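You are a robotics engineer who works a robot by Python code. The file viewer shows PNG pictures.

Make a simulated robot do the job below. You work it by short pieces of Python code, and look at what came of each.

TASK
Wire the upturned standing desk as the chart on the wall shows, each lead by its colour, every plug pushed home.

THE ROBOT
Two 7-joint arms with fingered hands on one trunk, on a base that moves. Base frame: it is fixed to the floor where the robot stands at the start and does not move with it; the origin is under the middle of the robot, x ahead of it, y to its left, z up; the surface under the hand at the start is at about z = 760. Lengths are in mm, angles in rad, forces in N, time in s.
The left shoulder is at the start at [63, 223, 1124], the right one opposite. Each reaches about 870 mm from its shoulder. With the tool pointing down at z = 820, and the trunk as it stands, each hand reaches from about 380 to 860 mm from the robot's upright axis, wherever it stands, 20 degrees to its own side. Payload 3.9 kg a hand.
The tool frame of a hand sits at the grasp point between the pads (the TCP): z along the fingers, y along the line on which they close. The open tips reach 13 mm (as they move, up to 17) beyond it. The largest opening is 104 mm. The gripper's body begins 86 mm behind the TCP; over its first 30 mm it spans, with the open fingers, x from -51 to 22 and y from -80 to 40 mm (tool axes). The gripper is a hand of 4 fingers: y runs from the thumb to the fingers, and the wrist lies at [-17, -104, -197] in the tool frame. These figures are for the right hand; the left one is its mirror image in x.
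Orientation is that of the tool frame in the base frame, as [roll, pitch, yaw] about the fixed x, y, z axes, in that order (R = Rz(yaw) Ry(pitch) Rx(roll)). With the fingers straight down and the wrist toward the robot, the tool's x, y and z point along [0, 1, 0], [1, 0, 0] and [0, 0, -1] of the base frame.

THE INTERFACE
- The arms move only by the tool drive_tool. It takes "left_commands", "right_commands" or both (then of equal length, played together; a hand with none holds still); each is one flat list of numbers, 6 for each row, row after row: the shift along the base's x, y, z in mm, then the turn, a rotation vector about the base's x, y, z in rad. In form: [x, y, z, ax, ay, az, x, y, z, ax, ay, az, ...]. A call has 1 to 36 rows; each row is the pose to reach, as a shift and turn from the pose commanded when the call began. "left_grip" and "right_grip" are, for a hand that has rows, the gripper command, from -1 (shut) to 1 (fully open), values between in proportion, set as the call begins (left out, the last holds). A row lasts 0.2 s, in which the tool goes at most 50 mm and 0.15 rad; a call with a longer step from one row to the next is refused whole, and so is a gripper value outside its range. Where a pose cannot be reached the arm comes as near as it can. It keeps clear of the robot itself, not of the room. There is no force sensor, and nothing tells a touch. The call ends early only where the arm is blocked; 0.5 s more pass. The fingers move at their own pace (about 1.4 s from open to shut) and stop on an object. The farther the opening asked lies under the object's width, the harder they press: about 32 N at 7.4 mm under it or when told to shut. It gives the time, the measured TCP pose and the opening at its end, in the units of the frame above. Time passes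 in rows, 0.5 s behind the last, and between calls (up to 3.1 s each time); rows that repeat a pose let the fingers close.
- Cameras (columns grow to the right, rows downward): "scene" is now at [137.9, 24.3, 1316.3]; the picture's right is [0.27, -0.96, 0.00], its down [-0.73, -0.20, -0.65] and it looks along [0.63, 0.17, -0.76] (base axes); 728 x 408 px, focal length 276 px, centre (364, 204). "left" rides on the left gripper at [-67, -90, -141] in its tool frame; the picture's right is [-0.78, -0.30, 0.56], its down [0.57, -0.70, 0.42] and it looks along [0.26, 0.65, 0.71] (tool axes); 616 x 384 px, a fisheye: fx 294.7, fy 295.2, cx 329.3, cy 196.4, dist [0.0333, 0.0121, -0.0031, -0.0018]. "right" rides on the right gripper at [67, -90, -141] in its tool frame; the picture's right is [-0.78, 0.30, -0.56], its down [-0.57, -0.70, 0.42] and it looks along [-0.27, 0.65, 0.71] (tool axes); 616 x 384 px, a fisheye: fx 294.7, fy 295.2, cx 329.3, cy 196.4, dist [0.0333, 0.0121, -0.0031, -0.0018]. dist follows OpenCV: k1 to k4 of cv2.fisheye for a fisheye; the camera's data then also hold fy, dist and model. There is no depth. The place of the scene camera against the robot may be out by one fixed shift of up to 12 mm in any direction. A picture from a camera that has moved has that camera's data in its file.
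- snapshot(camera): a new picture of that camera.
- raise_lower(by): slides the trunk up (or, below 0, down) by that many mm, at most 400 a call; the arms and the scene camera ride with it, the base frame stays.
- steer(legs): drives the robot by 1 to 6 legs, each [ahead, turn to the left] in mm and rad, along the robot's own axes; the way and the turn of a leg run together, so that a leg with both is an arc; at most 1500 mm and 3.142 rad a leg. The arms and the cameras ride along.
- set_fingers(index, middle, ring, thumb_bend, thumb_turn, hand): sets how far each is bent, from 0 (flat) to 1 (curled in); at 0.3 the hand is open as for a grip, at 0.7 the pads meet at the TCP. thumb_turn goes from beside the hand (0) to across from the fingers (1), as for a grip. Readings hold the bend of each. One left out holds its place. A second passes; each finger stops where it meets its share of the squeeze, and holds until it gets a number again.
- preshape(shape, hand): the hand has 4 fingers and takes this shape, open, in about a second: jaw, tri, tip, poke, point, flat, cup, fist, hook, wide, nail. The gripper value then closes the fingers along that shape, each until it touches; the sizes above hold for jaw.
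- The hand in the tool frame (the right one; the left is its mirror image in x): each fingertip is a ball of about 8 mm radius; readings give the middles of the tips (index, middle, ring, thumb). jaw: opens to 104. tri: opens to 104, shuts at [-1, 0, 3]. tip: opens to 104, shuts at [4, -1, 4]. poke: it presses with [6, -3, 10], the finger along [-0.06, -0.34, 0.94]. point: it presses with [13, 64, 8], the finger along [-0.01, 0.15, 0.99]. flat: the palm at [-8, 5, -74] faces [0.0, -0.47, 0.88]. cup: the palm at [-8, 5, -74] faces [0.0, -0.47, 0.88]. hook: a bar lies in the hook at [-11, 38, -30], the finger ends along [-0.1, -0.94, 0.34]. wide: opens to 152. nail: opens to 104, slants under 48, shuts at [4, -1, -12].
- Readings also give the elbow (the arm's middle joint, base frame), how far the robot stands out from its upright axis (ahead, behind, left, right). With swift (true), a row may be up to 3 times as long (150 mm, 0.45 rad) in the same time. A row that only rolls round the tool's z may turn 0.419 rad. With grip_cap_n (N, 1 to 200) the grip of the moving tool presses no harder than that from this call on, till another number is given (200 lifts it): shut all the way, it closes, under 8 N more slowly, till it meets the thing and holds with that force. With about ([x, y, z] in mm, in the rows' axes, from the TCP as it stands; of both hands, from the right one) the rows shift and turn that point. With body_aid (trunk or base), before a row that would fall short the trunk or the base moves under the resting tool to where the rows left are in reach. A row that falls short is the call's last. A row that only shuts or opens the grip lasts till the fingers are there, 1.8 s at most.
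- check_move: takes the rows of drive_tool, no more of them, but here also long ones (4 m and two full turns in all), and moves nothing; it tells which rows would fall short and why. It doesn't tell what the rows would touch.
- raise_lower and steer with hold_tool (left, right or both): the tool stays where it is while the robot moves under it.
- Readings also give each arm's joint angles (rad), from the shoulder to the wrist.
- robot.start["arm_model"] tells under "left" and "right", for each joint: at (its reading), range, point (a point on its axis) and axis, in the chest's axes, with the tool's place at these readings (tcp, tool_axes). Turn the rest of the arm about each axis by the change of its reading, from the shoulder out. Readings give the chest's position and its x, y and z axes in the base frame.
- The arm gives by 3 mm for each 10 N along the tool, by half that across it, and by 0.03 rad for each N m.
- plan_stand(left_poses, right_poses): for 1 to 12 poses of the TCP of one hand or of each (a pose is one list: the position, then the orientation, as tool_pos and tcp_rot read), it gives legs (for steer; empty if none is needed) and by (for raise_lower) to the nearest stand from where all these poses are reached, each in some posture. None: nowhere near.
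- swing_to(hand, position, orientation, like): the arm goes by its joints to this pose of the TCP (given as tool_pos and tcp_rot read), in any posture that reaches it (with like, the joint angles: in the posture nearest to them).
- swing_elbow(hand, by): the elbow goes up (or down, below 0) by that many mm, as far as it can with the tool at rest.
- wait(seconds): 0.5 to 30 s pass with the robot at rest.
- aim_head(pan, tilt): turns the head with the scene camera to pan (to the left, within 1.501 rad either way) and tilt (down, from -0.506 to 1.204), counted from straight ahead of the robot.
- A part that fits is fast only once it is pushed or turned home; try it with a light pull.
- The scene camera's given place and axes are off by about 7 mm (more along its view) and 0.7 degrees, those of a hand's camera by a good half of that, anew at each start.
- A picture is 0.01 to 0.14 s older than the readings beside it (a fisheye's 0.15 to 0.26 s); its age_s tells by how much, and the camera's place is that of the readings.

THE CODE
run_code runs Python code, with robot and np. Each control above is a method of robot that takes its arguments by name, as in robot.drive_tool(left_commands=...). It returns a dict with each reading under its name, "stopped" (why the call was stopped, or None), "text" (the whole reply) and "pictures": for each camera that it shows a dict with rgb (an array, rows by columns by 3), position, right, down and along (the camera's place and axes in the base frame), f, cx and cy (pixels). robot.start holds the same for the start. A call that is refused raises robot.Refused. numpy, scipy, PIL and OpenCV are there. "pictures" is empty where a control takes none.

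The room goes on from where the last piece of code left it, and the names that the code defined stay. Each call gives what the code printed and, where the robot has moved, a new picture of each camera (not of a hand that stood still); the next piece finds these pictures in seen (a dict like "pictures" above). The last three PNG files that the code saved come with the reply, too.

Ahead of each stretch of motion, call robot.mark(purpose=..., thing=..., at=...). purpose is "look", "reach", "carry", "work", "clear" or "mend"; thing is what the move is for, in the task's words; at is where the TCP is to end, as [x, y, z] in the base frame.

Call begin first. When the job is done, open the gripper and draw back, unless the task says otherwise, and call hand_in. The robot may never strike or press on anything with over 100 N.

Request:
begin()

```text
The code runs in /workdir/runs/start0.
time: 0.0
left_tool_pos: [356.3, 491.2, 993.0]
left_tcp_rot: [-3.141, 0.0, 1.571]
left_opening: 103.7
left_shape: jaw
left_bend: [0.3, 0.3, 0.3, 0.3, 0.98]
left_fingertips: [[-12.4, 59.5, 3.3], [11.4, 60.4, 3.8], [35.2, 60.2, 0.1], [0.4, -59.4, 0.6]]
left_joint angles: [-0.37, 0.833, 0.929, 2.368, 1.251, -1.693, 0.091]
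left_elbow: [-3.9, 451.5, 957.7]
right_tool_pos: [586.5, 26.6, 1098.8]
right_tcp_rot: [3.141, 0.001, 1.571]
right_opening: 103.6
right_shape: jaw
right_bend: [0.3, 0.3, 0.3, 0.3, 0.98]
right_fingertips: [[12.6, 59.3, 2.7], [-11.2, 59.9, 4.5], [-34.7, 59.3, 0.6], [0.0, -60.5, 1.2]]
right_joint angles: [1.702, 0.759, -1.079, 1.466, -1.918, 1.55, -2.101]
right_elbow: [355.1, -301.1, 1220.7]
trunk travel left (down, up): [-575.0, 365.0]
robot x, y, heading: [0.0, 0.1, 0.003]
stands out: [664.0, 235.0, 545.0, 372.0]
chest position: [-0.3, 1.1, 1122.9]
chest axes: [[1.0, 0.0, -0.0001], [0.0, 1.0, -0.0001], [0.0001, 0.0001, 1.0]]
head pan, tilt: [0.269, 0.859]
at 0 s; pictures: scene, right, left
```

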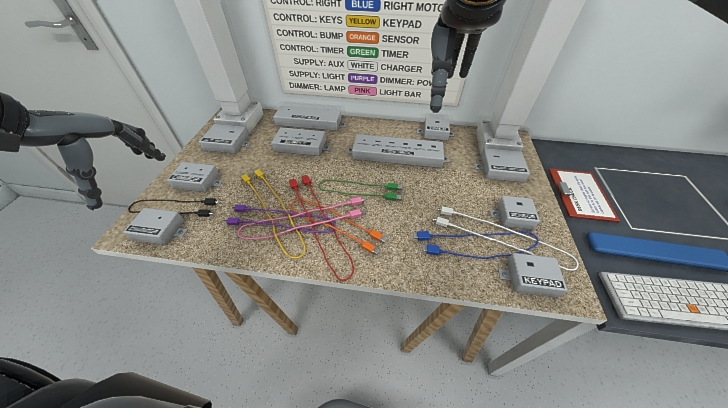

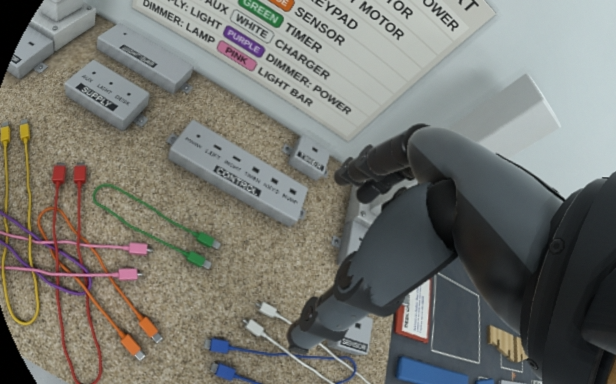

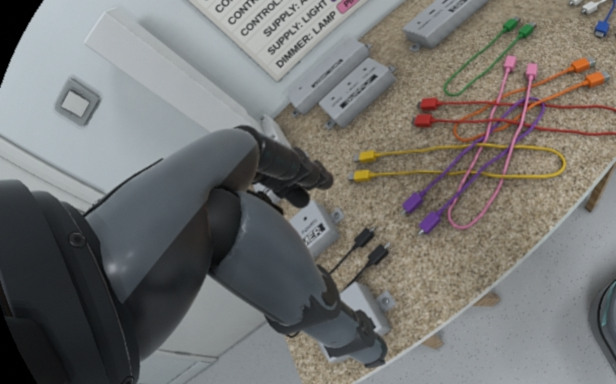

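```python
import numpy as np, cv2
from PIL import Image
print(robot.start.keys())
for k,v in robot.start.items():
    if k not in ('pictures','text'): print(k,v)
for k,p in robot.start['pictures'].items():
    print(k,{a:b for a,b in p.items() if a!='rgb'})
def save(p,name,box=None,s=2):
    im=Image.fromarray(p['rgb'])
    if box: im=im.crop(box)
    im=im.resize((int(im.width*s),int(im.height*s)),Image.LANCZOS); im.save(name)
P0=robot.start['pictures']
save(P0['scene'],'a.png',(90,0,620,310),3)
```

```text
dict_keys(['stopped', 'text', 'time', 'left_tool_pos', 'left_tcp_rot', 'left_opening', 'left_shape', 'left_bend', 'left_fingertips', 'left_joint angles', 'left_elbow', 'right_tool_pos', 'right_tcp_rot', 'right_opening', 'right_shape', 'right_bend', 'right_fingertips', 'right_joint angles', 'right_elbow', 'trunk travel left (down, up)', 'robot x, y, heading', 'stands out', 'chest position', 'chest axes', 'head pan, tilt', 'pictures', 'arm_model'])
stopped None
time 0.0
left_tool_pos [356.3, 491.2, 993.0]
left_tcp_rot [-3.141, 0.0, 1.571]
left_opening 103.7
left_shape jaw
left_bend [0.3, 0.3, 0.3, 0.3, 0.98]
left_fingertips [[-12.4, 59.5, 3.3], [11.4, 60.4, 3.8], [35.2, 60.2, 0.1], [0.4, -59.4, 0.6]]
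left_joint angles [-0.37, 0.833, 0.929, 2.368, 1.251, -1.693, 0.091]
left_elbow [-3.9, 451.5, 957.7]
right_tool_pos [586.5, 26.6, 1098.8]
right_tcp_rot [3.141, 0.001, 1.571]
right_opening 103.6
right_shape jaw
right_bend [0.3, 0.3, 0.3, 0.3, 0.98]
right_fingertips [[12.6, 59.3, 2.7], [-11.2, 59.9, 4.5], [-34.7, 59.3, 0.6], [0.0, -60.5, 1.2]]
right_joint angles [1.702, 0.759, -1.079, 1.466, -1.918, 1.55, -2.101]
right_elbow [355.1, -301.1, 1220.7]
trunk travel left (down, up) [-575.0, 365.0]
robot x, y, heading [0.0, 0.1, 0.003]
stands out [664.0, 235.0, 545.0, 372.0]
chest position [-0.3, 1.1, 1122.9]
chest axes [[1.0, 0.0, -0.0001], [0.0, 1.0, -0.0001], [0.0001, 0.0001, 1.0]]
head pan, tilt [0.269, 0.859]
arm_model {'left': {'at': [-0.37071, 0.83182, 0.92799, 2.36894, 1.2507, -1.69262, 0.09093], 'range': [[-1.15192, 2.96706], [-0.40143, 2.56563], [-2.56563, 2.56563], [0.03491, 2.51327], [-2.86234, 2.86234], [-2.00713, 2.00713], [-3.00197, 3.00197]], 'point': [[69.8, 153.4, 0.1], [62.4, 222.5, 1.4], [35.3, 285.1, -52.1], [-6.8, 449.5, -166.5], [79.8, 467.7, -96.2], [250.3, 508.1, 67.6], [283.4, 508.1, 23.7]], 'axis': [[0.0, -0.9553, -0.2957], [0.9321, 0.1071, -0.3459], [0.3121, -0.722, 0.6175], [0.6361, -0.324, -0.7003], [-0.7161, 0.0902, -0.6922], [-0.0727, -0.9959, -0.0546], [-0.602, 0.0002, 0.7985]], 'slides': [False, False, False, False, False, False, False], 'tcp': [354.8, 491.3, -128.9], 'tool_axes': [[0.0002, 1.0, -0.0001], [1.0, -0.0002, 0.0002], [0.0002, -0.0001, -1.0]]}, 'right': {'at': [1.70222, 0.75939, -1.07774, 1.4659, -1.91812, 1.55003, -2.1012], 'range': [[-1.15192, 2.96706], [-0.40143, 2.56563], [-2.56563, 2.56563], [0.03491, 2.51327], [-2.86234, 2.86234], [-2.00713, 2.00713], [-3.00197, 3.00197]], 'point': [[69.8, -153.7, 0.1], [90.2, -216.3, 22.2], [167.3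, -250.1, 43.4], [356.8, -301.7, 100.5], [427.6, -222.0, 138.3], [481.6, 9.0, 173.1], [514.8, 9.0, 129.2]], 'axis': [[0.0, -0.9554, 0.2954], [0.1312, -0.2928, -0.9471], [0.8886, -0.3888, 0.2434], [-0.3237, -0.1555, 0.9333], [0.4163, 0.8624, 0.288], [-0.6888, 0.5059, -0.5192], [0.602, 0.0001, -0.7985]], 'slides': [False, False, False, False, False, False, False], 'tcp': [586.1, 25.8, -23.4], 'tool_axes': [[0.0, 1.0, 0.0002], [1.0, 0.0, 0.0003], [0.0003, 0.0002, -1.0]]}}
scene {'position': array([ 137.9,   24.3, 1316.3]), 'right': array([ 2.653e-01, -9.642e-01,  1.000e-04]), 'down': array([-0.7295, -0.2008, -0.6539]), 'along': array([ 0.6305,  0.1734, -0.7566]), 'f': 276.3, 'cx': 364.0, 'cy': 204.0, 'age_s': 0.023}
right {'position': array([ 497.1,   93.6, 1239.2]), 'right': array([ 0.2972, -0.7754,  0.5572]), 'down': array([-0.7007, -0.5736, -0.4243]), 'along': array([ 0.6485, -0.2643, -0.7138]), 'f': 294.7, 'cx': 329.3, 'cy': 196.4, 'fy': 295.2, 'dist': array([ 0.0333,  0.0121, -0.0031, -0.0018]), 'model': 'fisheye', 'age_s': 0.227}
left {'position': array([ 266.5,  424. , 1134.8]), 'right': array([-0.2954, -0.7748, -0.5588]), 'down': array([-0.7004,  0.5734, -0.4248]), 'along': array([ 0.6497,  0.266 , -0.7121]), 'f': 294.7, 'cx': 329.3, 'cy': 196.4, 'fy': 295.2, 'dist': array([ 0.0333,  0.0121, -0.0031, -0.0018]), 'model': 'fisheye', 'age_s': 0.205}
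at 0 s; pictures: a.png
```

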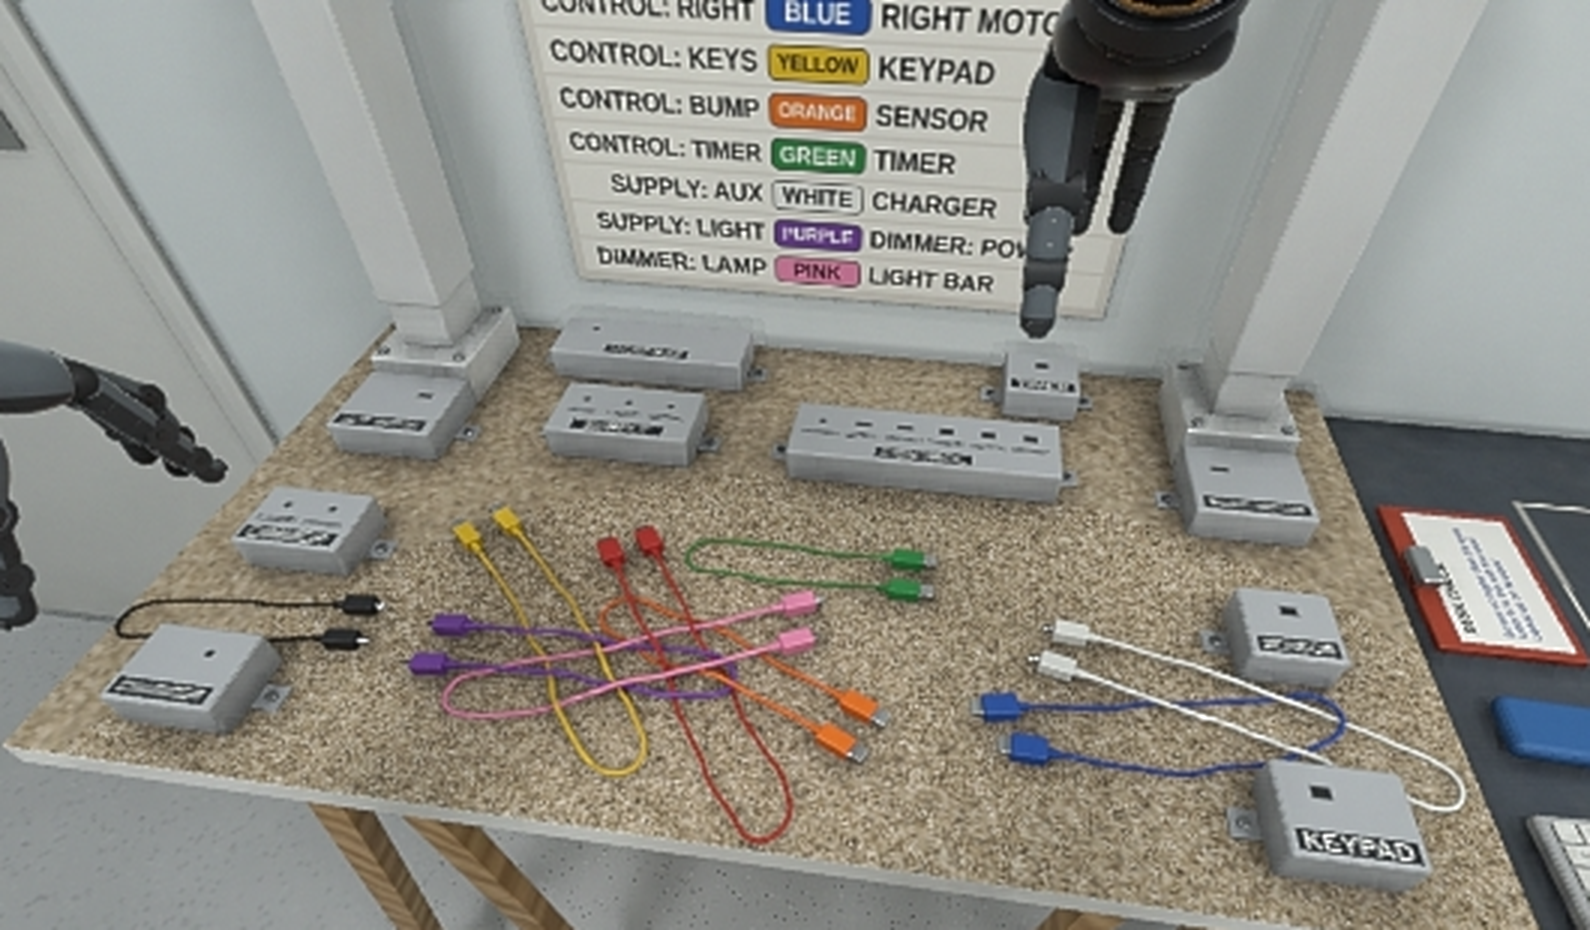

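```python
robot.mark(purpose="look",thing="chart on the wall",at=[586.5,26.6,1098.8])
r=robot.aim_head(pan=0.2,tilt=0.35)
print(r['text'])
p=robot.snapshot(camera='scene')
print(p.keys())
p=p['pictures']['scene']
Pchart=p
save(p,'a.png',(200,50,560,330),4)
```

```text
time: 1.3
left_tool_pos: [356.3, 491.2, 992.9]
left_tcp_rot: [-3.141, 0.0, 1.571]
left_opening: 103.7
left_shape: jaw
left_bend: [0.3, 0.3, 0.3, 0.3, 0.98]
left_fingertips: [[-12.4, 59.5, 3.3], [11.4, 60.4, 3.8], [35.2, 60.2, 0.1], [0.4, -59.4, 0.6]]
left_joint angles: [-0.37, 0.833, 0.929, 2.368, 1.251, -1.693, 0.091]
left_elbow: [-3.9, 451.5, 957.7]
right_tool_pos: [586.5, 26.6, 1098.8]
right_tcp_rot: [3.141, 0.001, 1.571]
right_opening: 103.6
right_shape: jaw
right_bend: [0.3, 0.3, 0.3, 0.3, 0.98]
right_fingertips: [[12.6, 59.3, 2.7], [-11.2, 59.9, 4.5], [-34.7, 59.3, 0.6], [0.0, -60.5, 1.2]]
right_joint angles: [1.702, 0.759, -1.079, 1.466, -1.918, 1.55, -2.101]
right_elbow: [355.1, -301.1, 1220.7]
trunk travel left (down, up): [-575.0, 365.0]
robot x, y, heading: [0.0, 0.1, 0.003]
stands out: [664.0, 235.0, 545.0, 372.0]
chest position: [-0.3, 1.1, 1122.9]
chest axes: [[1.0, 0.0, -0.0001], [0.0, 1.0, -0.0001], [0.0001, 0.0001, 1.0]]
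head pan, tilt: [0.201, 0.349]
dict_keys(['stopped', 'text', 'taken', 'pictures'])
at 1 s; pictures: scene, a.png
```

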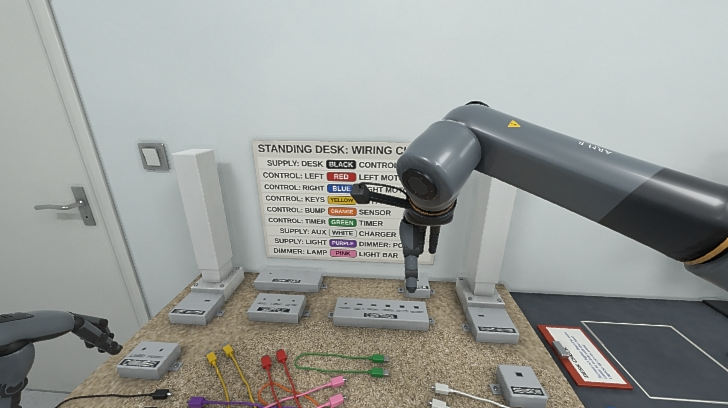

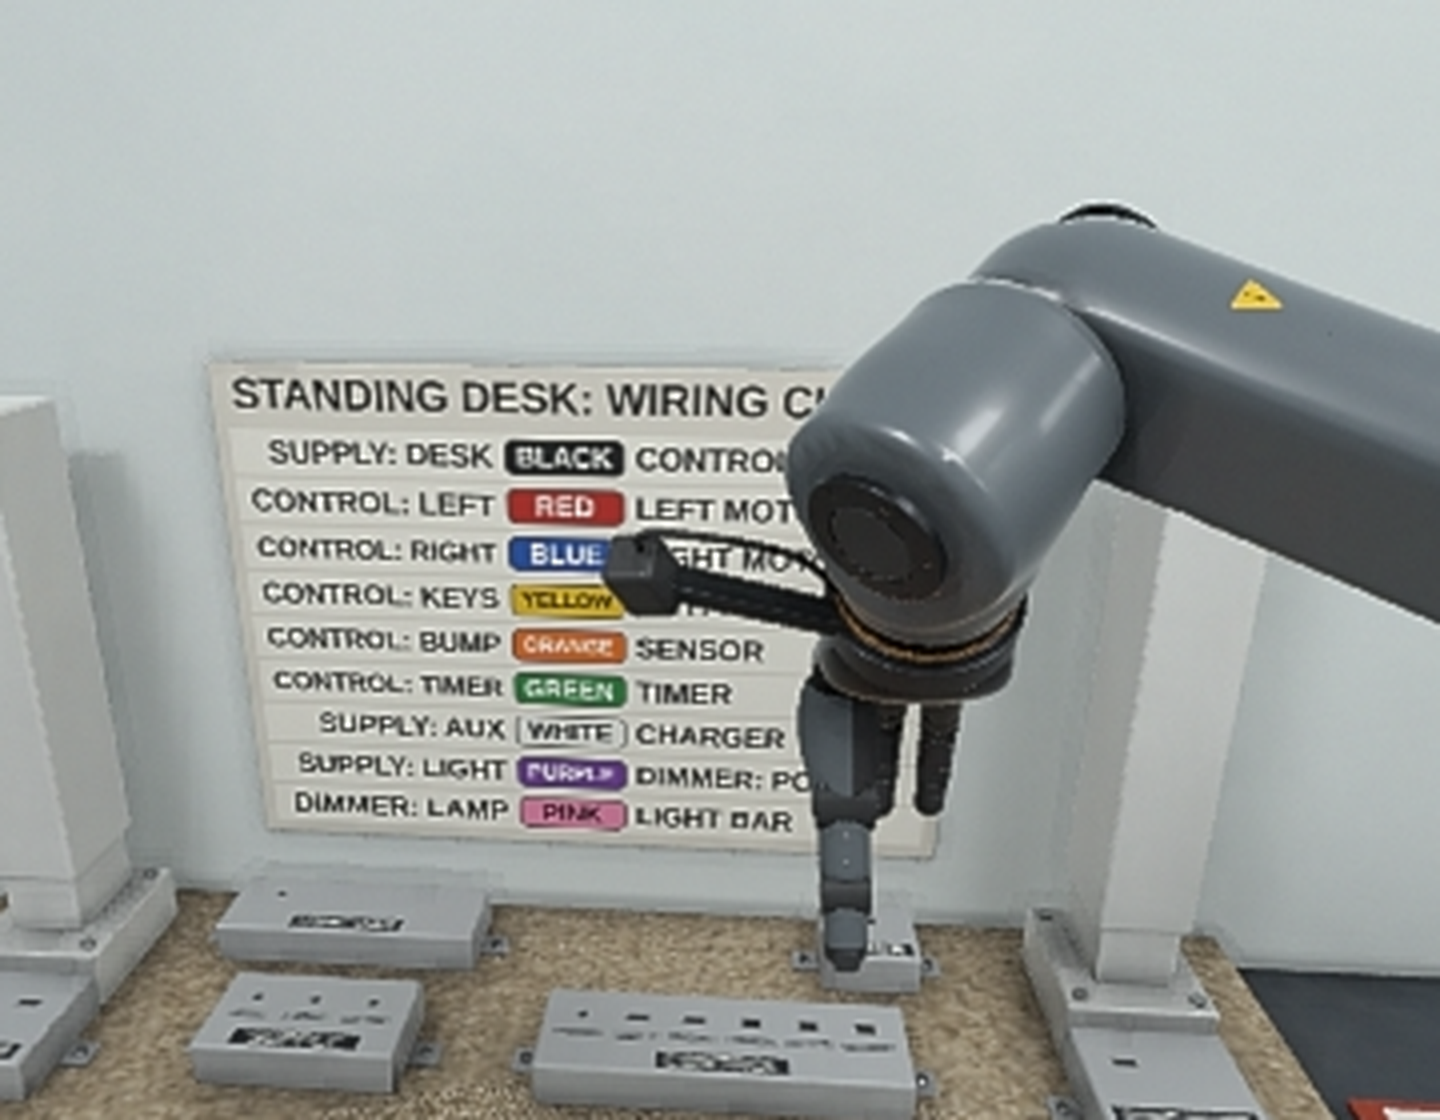

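```python
pr=robot.snapshot(camera='right')['pictures']['right']
pl=robot.snapshot(camera='left')['pictures']['left']
save(pr,'a.png',(0,0,616,384),2.6)
save(pr,'b.png',(40,20,360,260),5)
save(pl,'c.png',(200,0,616,384),3.5)
```

```text
at 1 s; pictures: a.png, b.png, c.png
```

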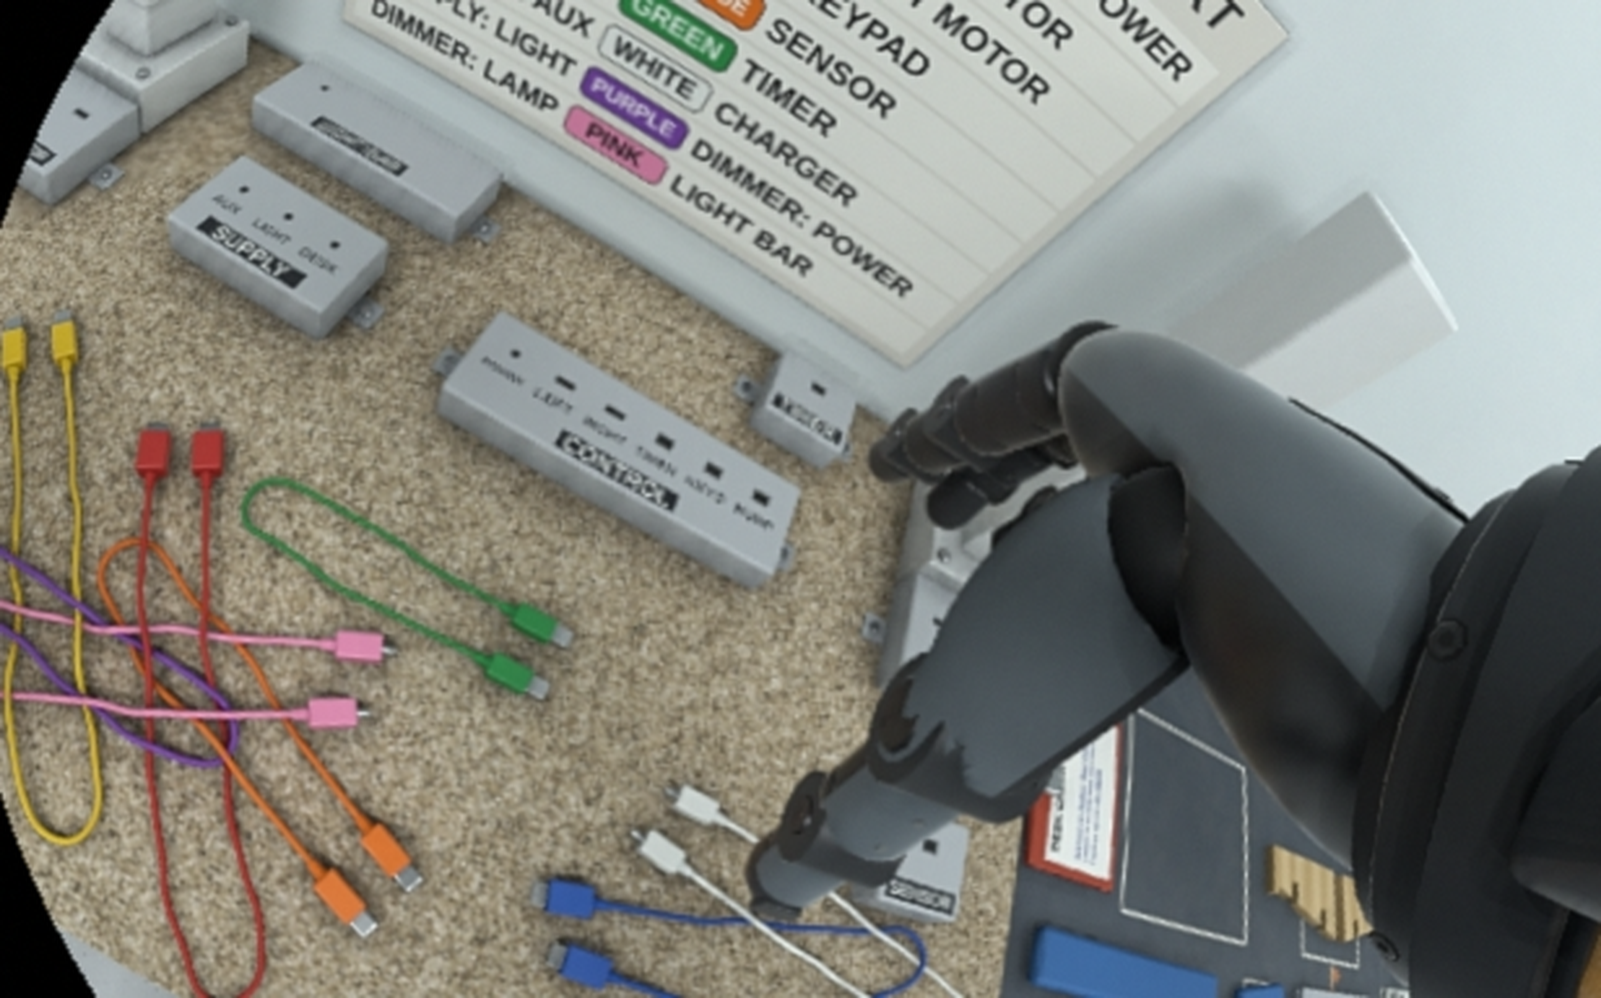

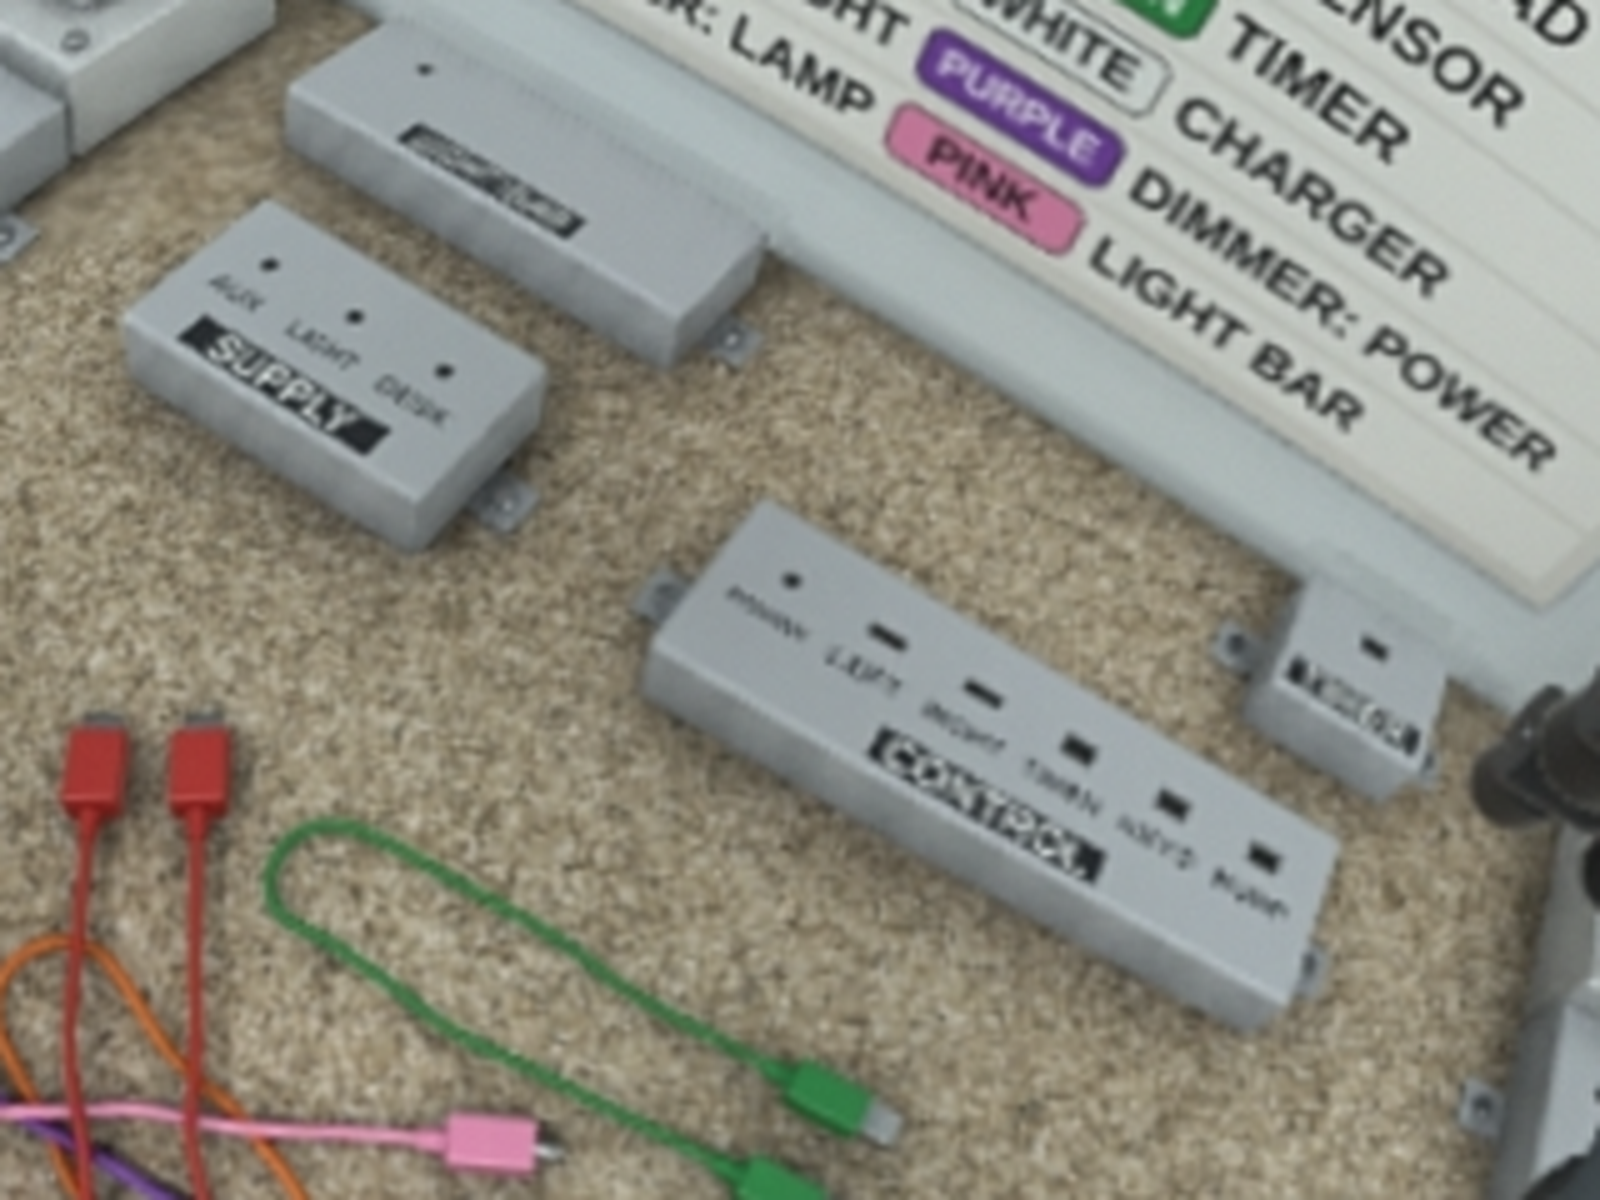

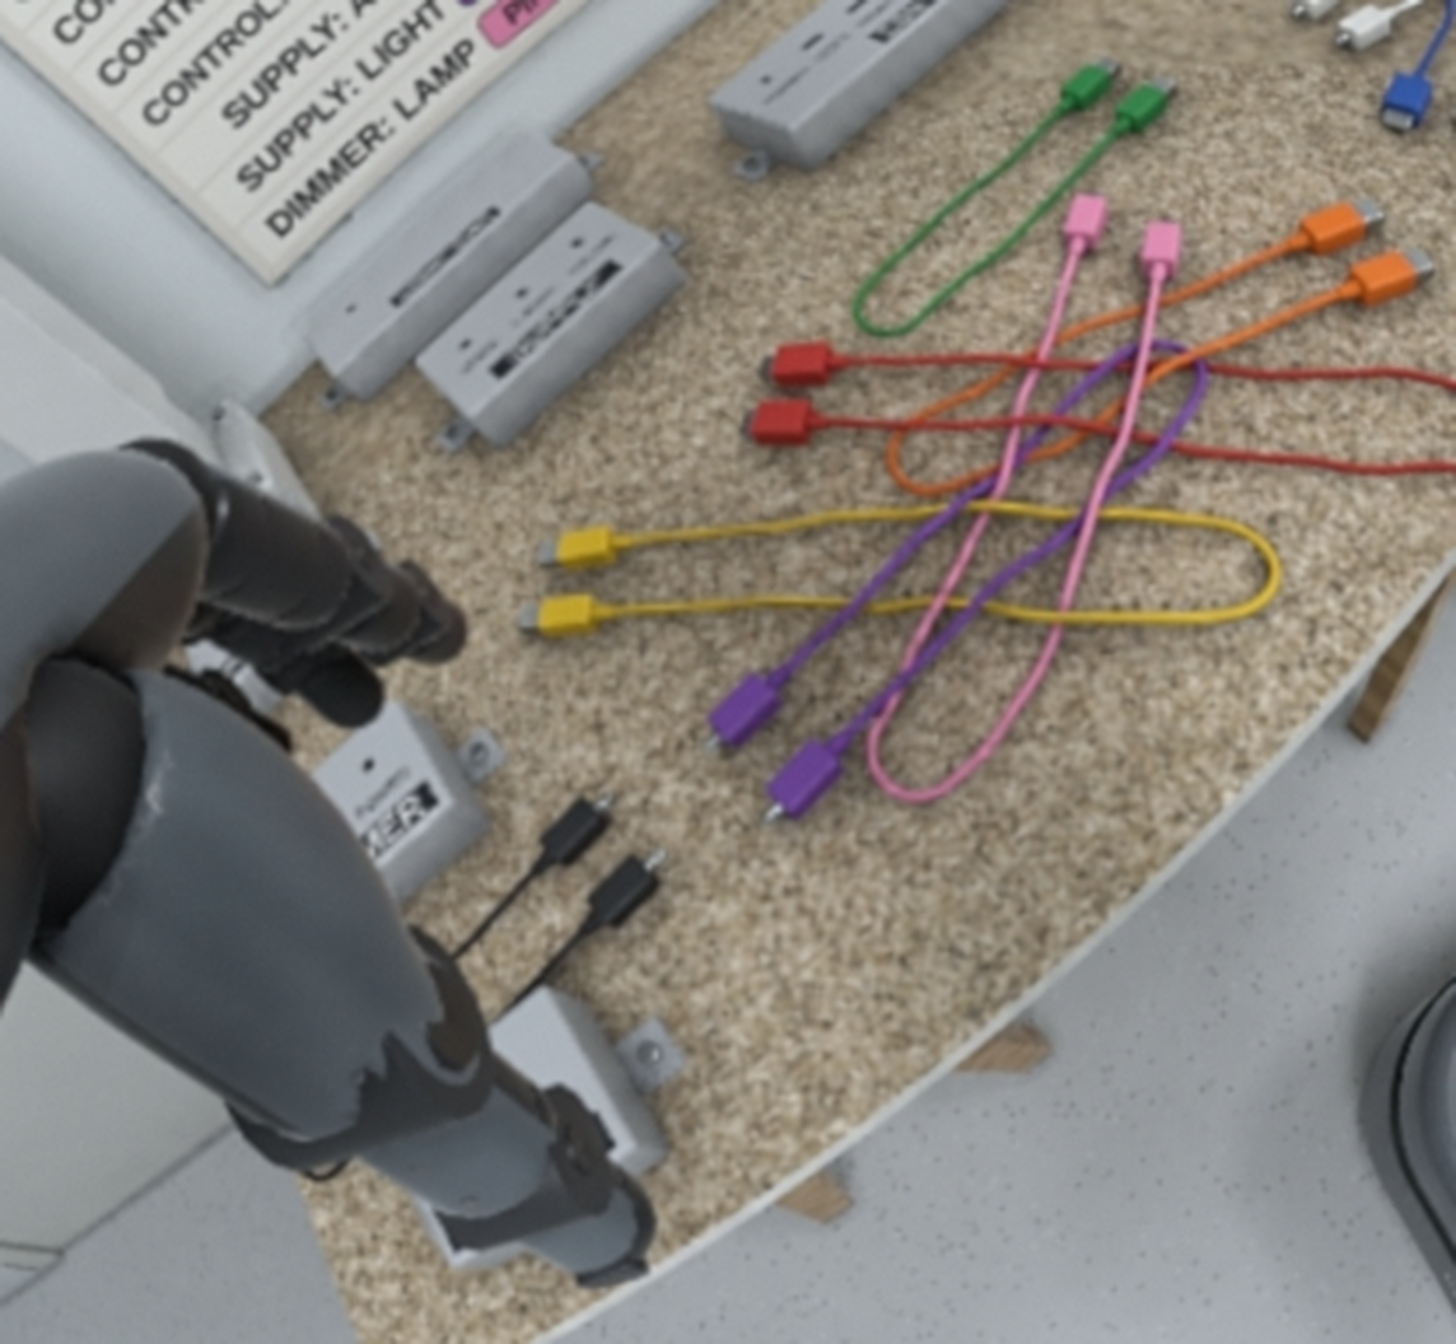

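```python
import time
from scipy.spatial.transform import Rotation as Rot
def camR(p):
    R=np.array([p['right'],p['down'],p['along']],float)
    U,S,V=np.linalg.svd(R); return U@V
def proj(p,X):
    X=np.asarray(X,float); c=(X-p['position'])@camR(p).T
    if p.get('model')=='fisheye':
        r=np.hypot(c[...,0],c[...,1]); th=np.arctan2(r,c[...,2]); k=p['dist']
        td=th*(1+k[0]*th**2+k[1]*th**4+k[2]*th**6+k[3]*th**8); s=td/np.maximum(r,1e-9)
        return np.stack([p['f']*c[...,0]*s+p['cx'],p['fy']*c[...,1]*s+p['cy']],-1)
    return np.stack([p['f']*c[...,0]/c[...,2]+p['cx'],p['f']*c[...,1]/c[...,2]+p['cy']],-1)
def ray(p,uv):
    uv=np.asarray(uv,float)
    if p.get('model')=='fisheye':
        a=(uv[...,0]-p['cx'])/p['f']; b=(uv[...,1]-p['cy'])/p['fy']; td=np.hypot(a,b); th=td.copy(); k=p['dist']
        for _ in range(15): th=td/(1+k[0]*th**2+k[1]*th**4+k[2]*th**6+k[3]*th**8)
        s=np.sin(th)/np.maximum(td,1e-9); c=np.stack([a*s,b*s,np.cos(th)],-1)
    else:
        c=np.stack([(uv[...,0]-p['cx'])/p['f'],(uv[...,1]-p['cy'])/p['f'],np.ones(uv.shape[:-1])],-1); c/=np.linalg.norm(c,axis=-1,keepdims=True)
    return c@camR(p)
def onz(p,uv,z):
    d=ray(p,uv); t=(z-p['position'][2])/d[...,2]; return p['position']+d*t[...,None]
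def tri(obs):
    A=np.zeros((3,3));b=np.zeros(3)
    for p,uv in obs:
        d=ray(p,uv); M=np.eye(3)-np.outer(d,d); A+=M; b+=M@p['position']
    X=np.linalg.solve(A,b); return X,[np.round(proj(p,X)-uv,1) for p,uv in obs]
def ortho(p,x0,x1,y0,y1,z,s=1.3,grid=50,name=None):
    H=int((x1-x0)*s);W=int((y1-y0)*s)
    xs=x1-(np.arange(H)+.5)/s; ys=y1-(np.arange(W)+.5)/s
    X=np.stack(list(np.meshgrid(xs,ys,indexing='ij'))+[np.full((H,W),float(z))],-1)
    uv=proj(p,X).astype(np.float32)
    im=cv2.remap(p['rgb'],uv[...,0],uv[...,1],cv2.INTER_CUBIC)
    if grid:
        for x in np.arange(np.ceil(x0/grid)*grid,x1,grid):
            v=int((x1-x)*s); cv2.line(im,(0,v),(12,v),(255,0,0),1); cv2.putText(im,str(int(x)),(13,v+4),0,0.45,(255,0,0),1)
            for y in np.arange(np.ceil(y0/grid)*grid,y1,grid):
                cv2.drawMarker(im,(int((y1-y)*s),v),(0,255,255),cv2.MARKER_CROSS,7,1)
        for y in np.arange(np.ceil(y0/grid)*grid,y1,grid):
            u=int((y1-y)*s); cv2.line(im,(u,0),(u,12),(255,0,0),1); cv2.putText(im,str(int(y)),(u-14,26),0,0.45,(255,0,0),1)
    if name: Image.fromarray(im).save(name)
    return im
ortho(P0['scene'],200,1000,-450,800,765,1.25,name='a.png')
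ortho(pr,200,1000,-450,800,765,1.25,name='b.png')
ortho(pl,200,1000,-450,800,765,1.25,name='c.png');
```

```text
at 1 s; pictures: a.png, b.png, c.png
```

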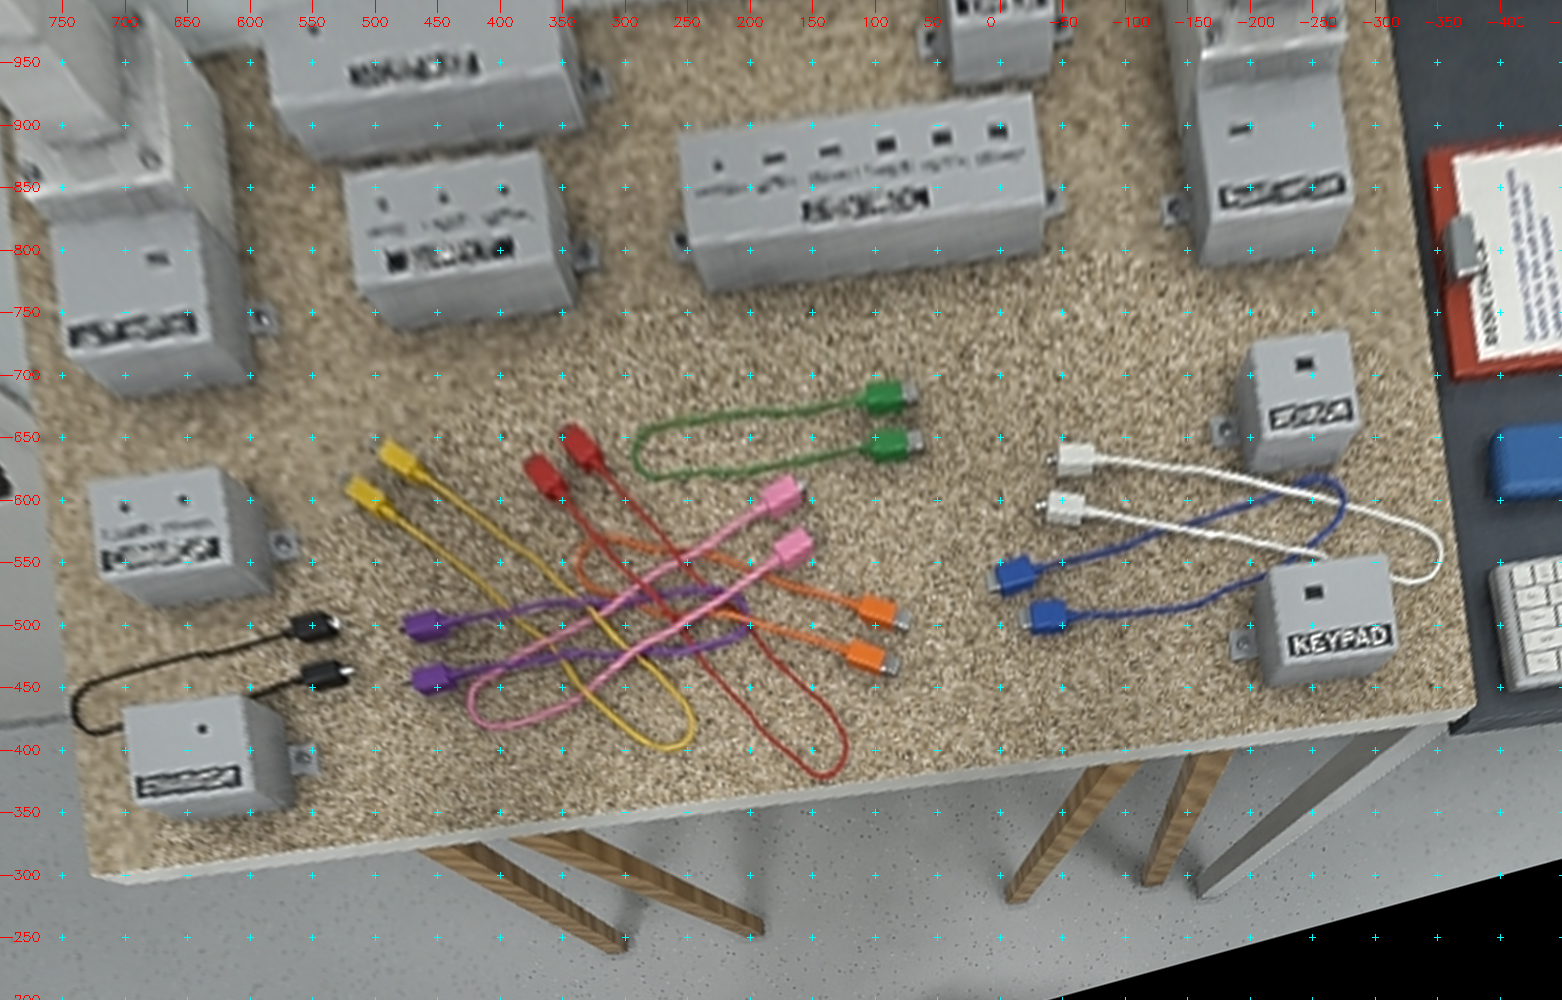

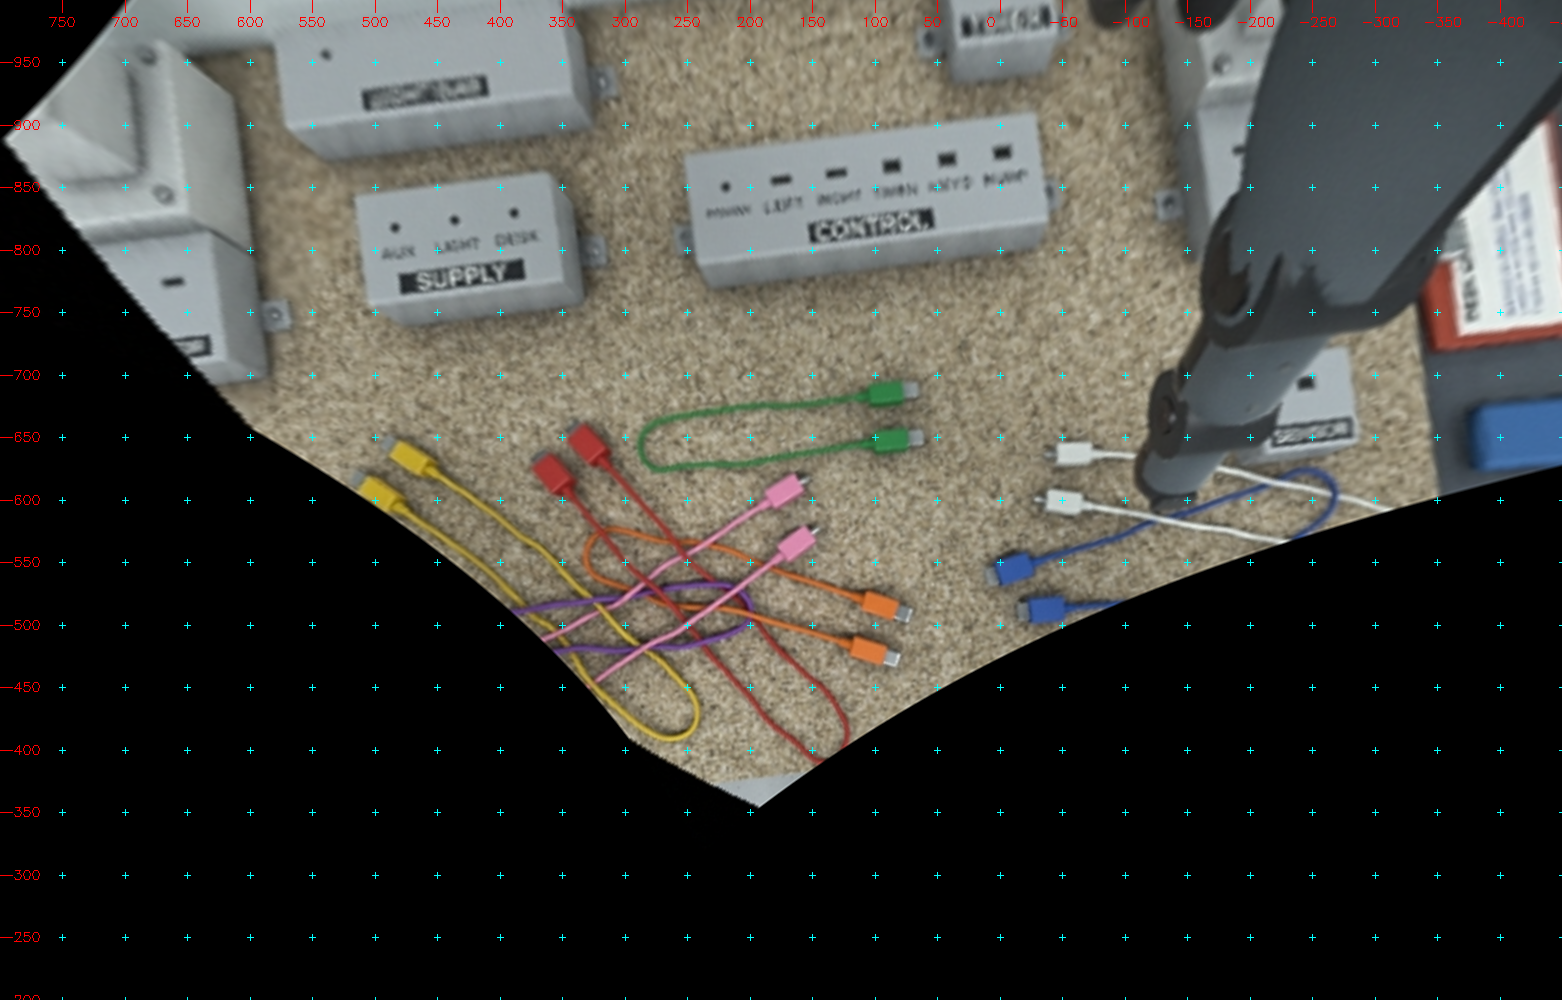

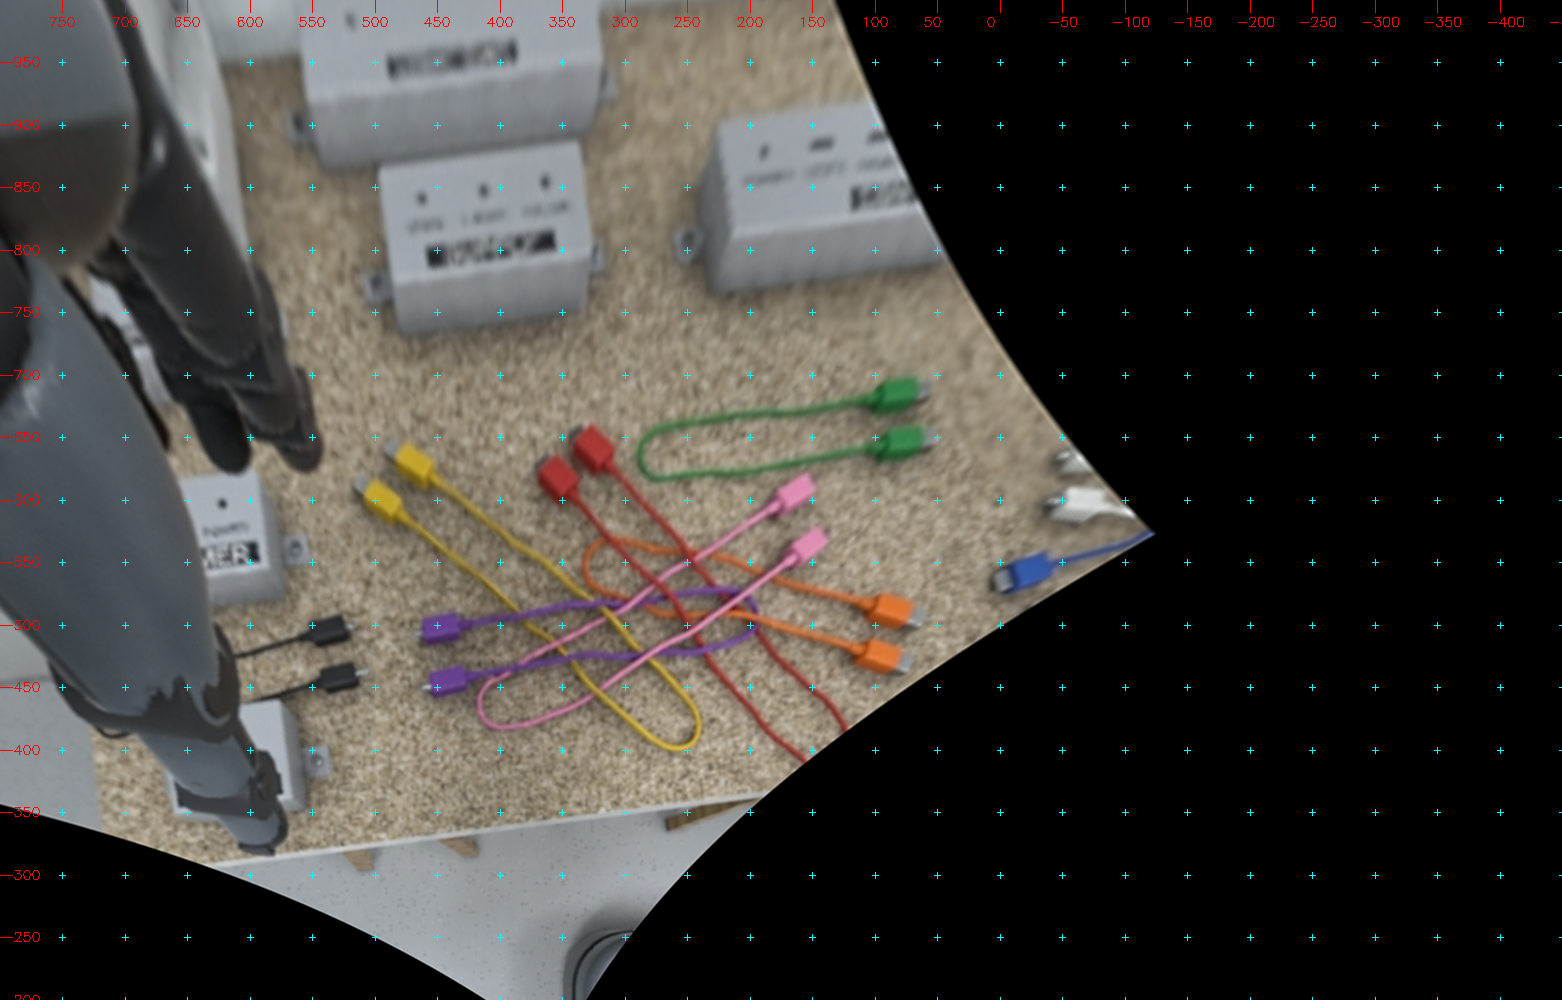

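```python
S0=P0['scene']
def o2uv(p,u,v,x1=1000,y1=800,s=1.25,z=765): return proj(p,[x1-v/s,y1-u/s,z])
obs={'AUX':[(S0,383,204),(pr,395,227),(pl,421,198)],'LIGHT':[(S0,444,197),(pr,454,220),(pl,483,190)],'DESK':[(S0,503,189),(pr,514,213),(pl,545,182)],
'POWER':[(S0,718,165),(pr,726,187),(pl,764,152)],'LEFT':[(S0,774,158),(pr,781,180),(pl,821,143)],'RIGHT':[(S0,830,151),(pr,836,173)],'CTIMER':[(S0,885,145),(pr,891,166)],'KEYS':[(S0,941,138),(pr,947,159)],'BUMP':[(S0,997,131),(pr,1002,152)],
'LBAR':[(S0,313,30),(pr,326,54),(pl,350,20)],'LMOT':[(S0,157,258),(pr,173,282)],'DPOW':[(S0,183,499),(pl,222,503)],'SENS':[(S0,1304,364),(pr,1306,383)],
'ear':[(S0,586,255),(pr,594,252)],'ear2':[(S0,283,544),(pl,295,549)],'ear3':[(S0,303,758),(pl,316,762)]}
for k,o in obs.items():
    X,e=tri([(p,o2uv(p,u,v)) for p,u,v in o]); print(k,X.round(0),e)
for uv in [(237,324),(290,334),(408,351),(468,362),(495,374),(350,400)]: print(uv,onz(S0,uv,0).round(0))
print(onz(S0,(350,400),300))
AM=robot.start['arm_model']
def fk(hand,q,full=False):
    m=AM[hand]; R=np.eye(3); t=np.zeros(3); pts=[];axs=[]
    for i in range(7):
        a=np.array(m['axis'][i]);a=a/np.linalg.norm(a); p=np.array(m['point'][i])
        pts.append(R@p+t); axs.append(R@a)
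        Ri=Rot.from_rotvec(a*(q[i]-m['at'][i])).as_matrix()
        t=R@(p-Ri@p)+t; R=R@Ri
    T=R@np.array(m['tcp'])+t; Rt=R@np.array(m['tool_axes']).T
    if full: return T,Rt,np.array(pts),np.array(axs)
    return T,Rt
for h in ['left','right']:
    T,Rt,pts,axs=fk(h,robot.start[h+'_joint angles'],True); print(T,Rt.round(3),pts.round(0), (pts-T)@Rt)
```

```text
AUX [796. 462. 796.] [array([1.4, 0.5]), array([-1.5, -0.5]), array([-1., -0.])]
LIGHT [801. 416. 797.] [array([1.2, 0.4]), array([-1.3, -0.2]), array([-1. , -0.1])]
DESK [805. 371. 798.] [array([1.2, 0.5]), array([-1.4, -0.2]), array([-1. , -0.2])]
POWER [823. 211. 799.] [array([ 0.7, -0. ]), array([-1. ,  0.2]), array([-0.5, -0.1])]
LEFT [828. 170. 800.] [array([ 0.4, -0.1]), array([-0.7,  0.3]), array([-0.3,  0. ])]
RIGHT [838. 129. 796.] [array([ 0.2, -0. ]), array([-0.2, -0.1])]
CTIMER [844.  88. 795.] [array([ 0.1, -0. ]), array([-0.2, -0.1])]
KEYS [849.  46. 795.] [array([ 0.1, -0. ]), array([-0.1, -0. ])]
BUMP [855.   4. 794.] [array([-0.1,  0. ]), array([0.2, 0. ])]
LBAR [926. 514. 796.] [array([1.3, 0.6]), array([-1.2, -0.7]), array([-0.8, -0. ])]
LMOT [764. 642. 787.] [array([1.1, 1. ]), array([-0.7, -1.8])]
DPOW [559. 598. 812.] [array([-0.1,  0.8]), array([-0.9, -1.1])]
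SENS [ 686. -231.  786.] [array([-0.6,  0.3]), array([ 0.8, -0. ])]
ear [803. 332. 758.] [array([0.9, 0.4]), array([-1.1, -1.1])]
ear2 [553. 560. 778.] [array([-0.1,  0.6]), array([-0.6, -0.8])]
ear3 [385. 542. 781.] [array([-0.2,  0.2]), array([-0.1, -0.4])]
(237, 324) [380. 694.   0.]
(290, 334) [405. 441.   0.]
(408, 351) [477. -79.   0.]
(468, 362) [ 503. -330.    0.]
(495, 374) [ 487. -438.    0.]
(350, 400) [245. 110.   0.]
[220.8152787   90.76619374 300.        ]
[ 354.89367739  491.68874684 -128.3364283 ] [[-0.     1.     0.001]
 [ 1.     0.     0.   ]
 [ 0.     0.001 -1.   ]] [[  70.  153.    0.]
 [  62.  223.    1.]
 [  35.  285.  -52.]
 [  -7.  450. -166.]
 [  80.  468.  -96.]
 [ 250.  508.   68.]
 [ 283.  508.   24.]] [[-338.13123705 -285.10688461 -128.82135795]
 [-269.02660584 -292.46928254 -130.08836184]
 [-206.36811002 -319.52149334  -76.63266552]
 [ -41.84831153 -361.50938115   37.63625814]
 [ -23.64280867 -274.92985216  -32.68753072]
 [  16.75945018 -104.46406061 -196.52257954]
 [  16.77046     -71.37284    -152.61596   ]]
[586.01512096  25.78734899 -24.09860347] [[ 0.     1.    -0.001]
 [ 1.    -0.    -0.001]
 [-0.001 -0.001 -1.   ]] [[  70. -154.    0.]
 [  90. -216.   22.]
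 [ 167. -250.   43.]
 [ 357. -302.  100.]
 [ 428. -222.  138.]
 [ 482.    9.  173.]
 [ 515.    9.  129.]] [[-179.51633828 -516.22591692  -23.74985105]
 [-242.13522078 -495.83714551  -45.80667902]
 [-275.92645335 -418.73179674  -67.0012094 ]
 [-327.50289132 -229.21797978 -124.07665787]
 [-247.78035675 -158.41871485 -161.83050715]
 [ -16.76071648 -104.44105088 -196.53470934]
 [ -16.76948     -71.25422    -152.62475   ]]
at 1 s; pictures: none, as the robot has not moved
```

```python
robot.mark(purpose="reach",thing="plugs of the leads",at=[356.3,491.2,993.0])
r=robot.preshape(shape='tip',hand='left')
r=robot.aim_head(pan=0.6,tilt=0.8)
print(r['text'])
def snap(c): return robot.snapshot(camera=c)['pictures'][c]
s1=snap('scene'); l1=snap('left')
uv=proj(s1,r['left_tool_pos']); print(uv)
save(s1,'a.png',(0,50,330,260),4.5)
```

```text
time: 3.5
left_tool_pos: [356.3, 491.2, 993.0]
left_tcp_rot: [-3.141, 0.0, 1.571]
left_opening: 98.3
left_shape: tip
left_bend: [0.32, 0.93, 0.95, 0.3, 0.98]
left_fingertips: [[-11.8, 58.4, 3.2], [11.4, -3.8, -46.6], [30.1, -6.7, -53.9], [0.4, -59.4, 0.6]]
left_joint angles: [-0.37, 0.833, 0.929, 2.368, 1.251, -1.693, 0.091]
left_elbow: [-3.9, 451.5, 957.7]
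right_tool_pos: [586.5, 26.6, 1098.8]
right_tcp_rot: [3.141, 0.001, 1.571]
right_opening: 103.6
right_shape: jaw
right_bend: [0.3, 0.3, 0.3, 0.3, 0.98]
right_fingertips: [[12.6, 59.3, 2.7], [-11.2, 59.9, 4.5], [-34.7, 59.3, 0.6], [0.0, -60.5, 1.2]]
right_joint angles: [1.702, 0.759, -1.079, 1.466, -1.918, 1.55, -2.101]
right_elbow: [355.1, -301.1, 1220.7]
trunk travel left (down, up): [-575.0, 365.0]
robot x, y, heading: [0.0, 0.1, 0.003]
stands out: [664.0, 235.0, 545.0, 372.0]
chest position: [-0.3, 1.1, 1122.9]
chest axes: [[1.0, 0.0, -0.0001], [0.0, 1.0, -0.0002], [0.0001, 0.0002, 1.0]]
head pan, tilt: [0.599, 0.799]
[244.65760752 161.65021555]
at 4 s; pictures: scene, left, a.png
```

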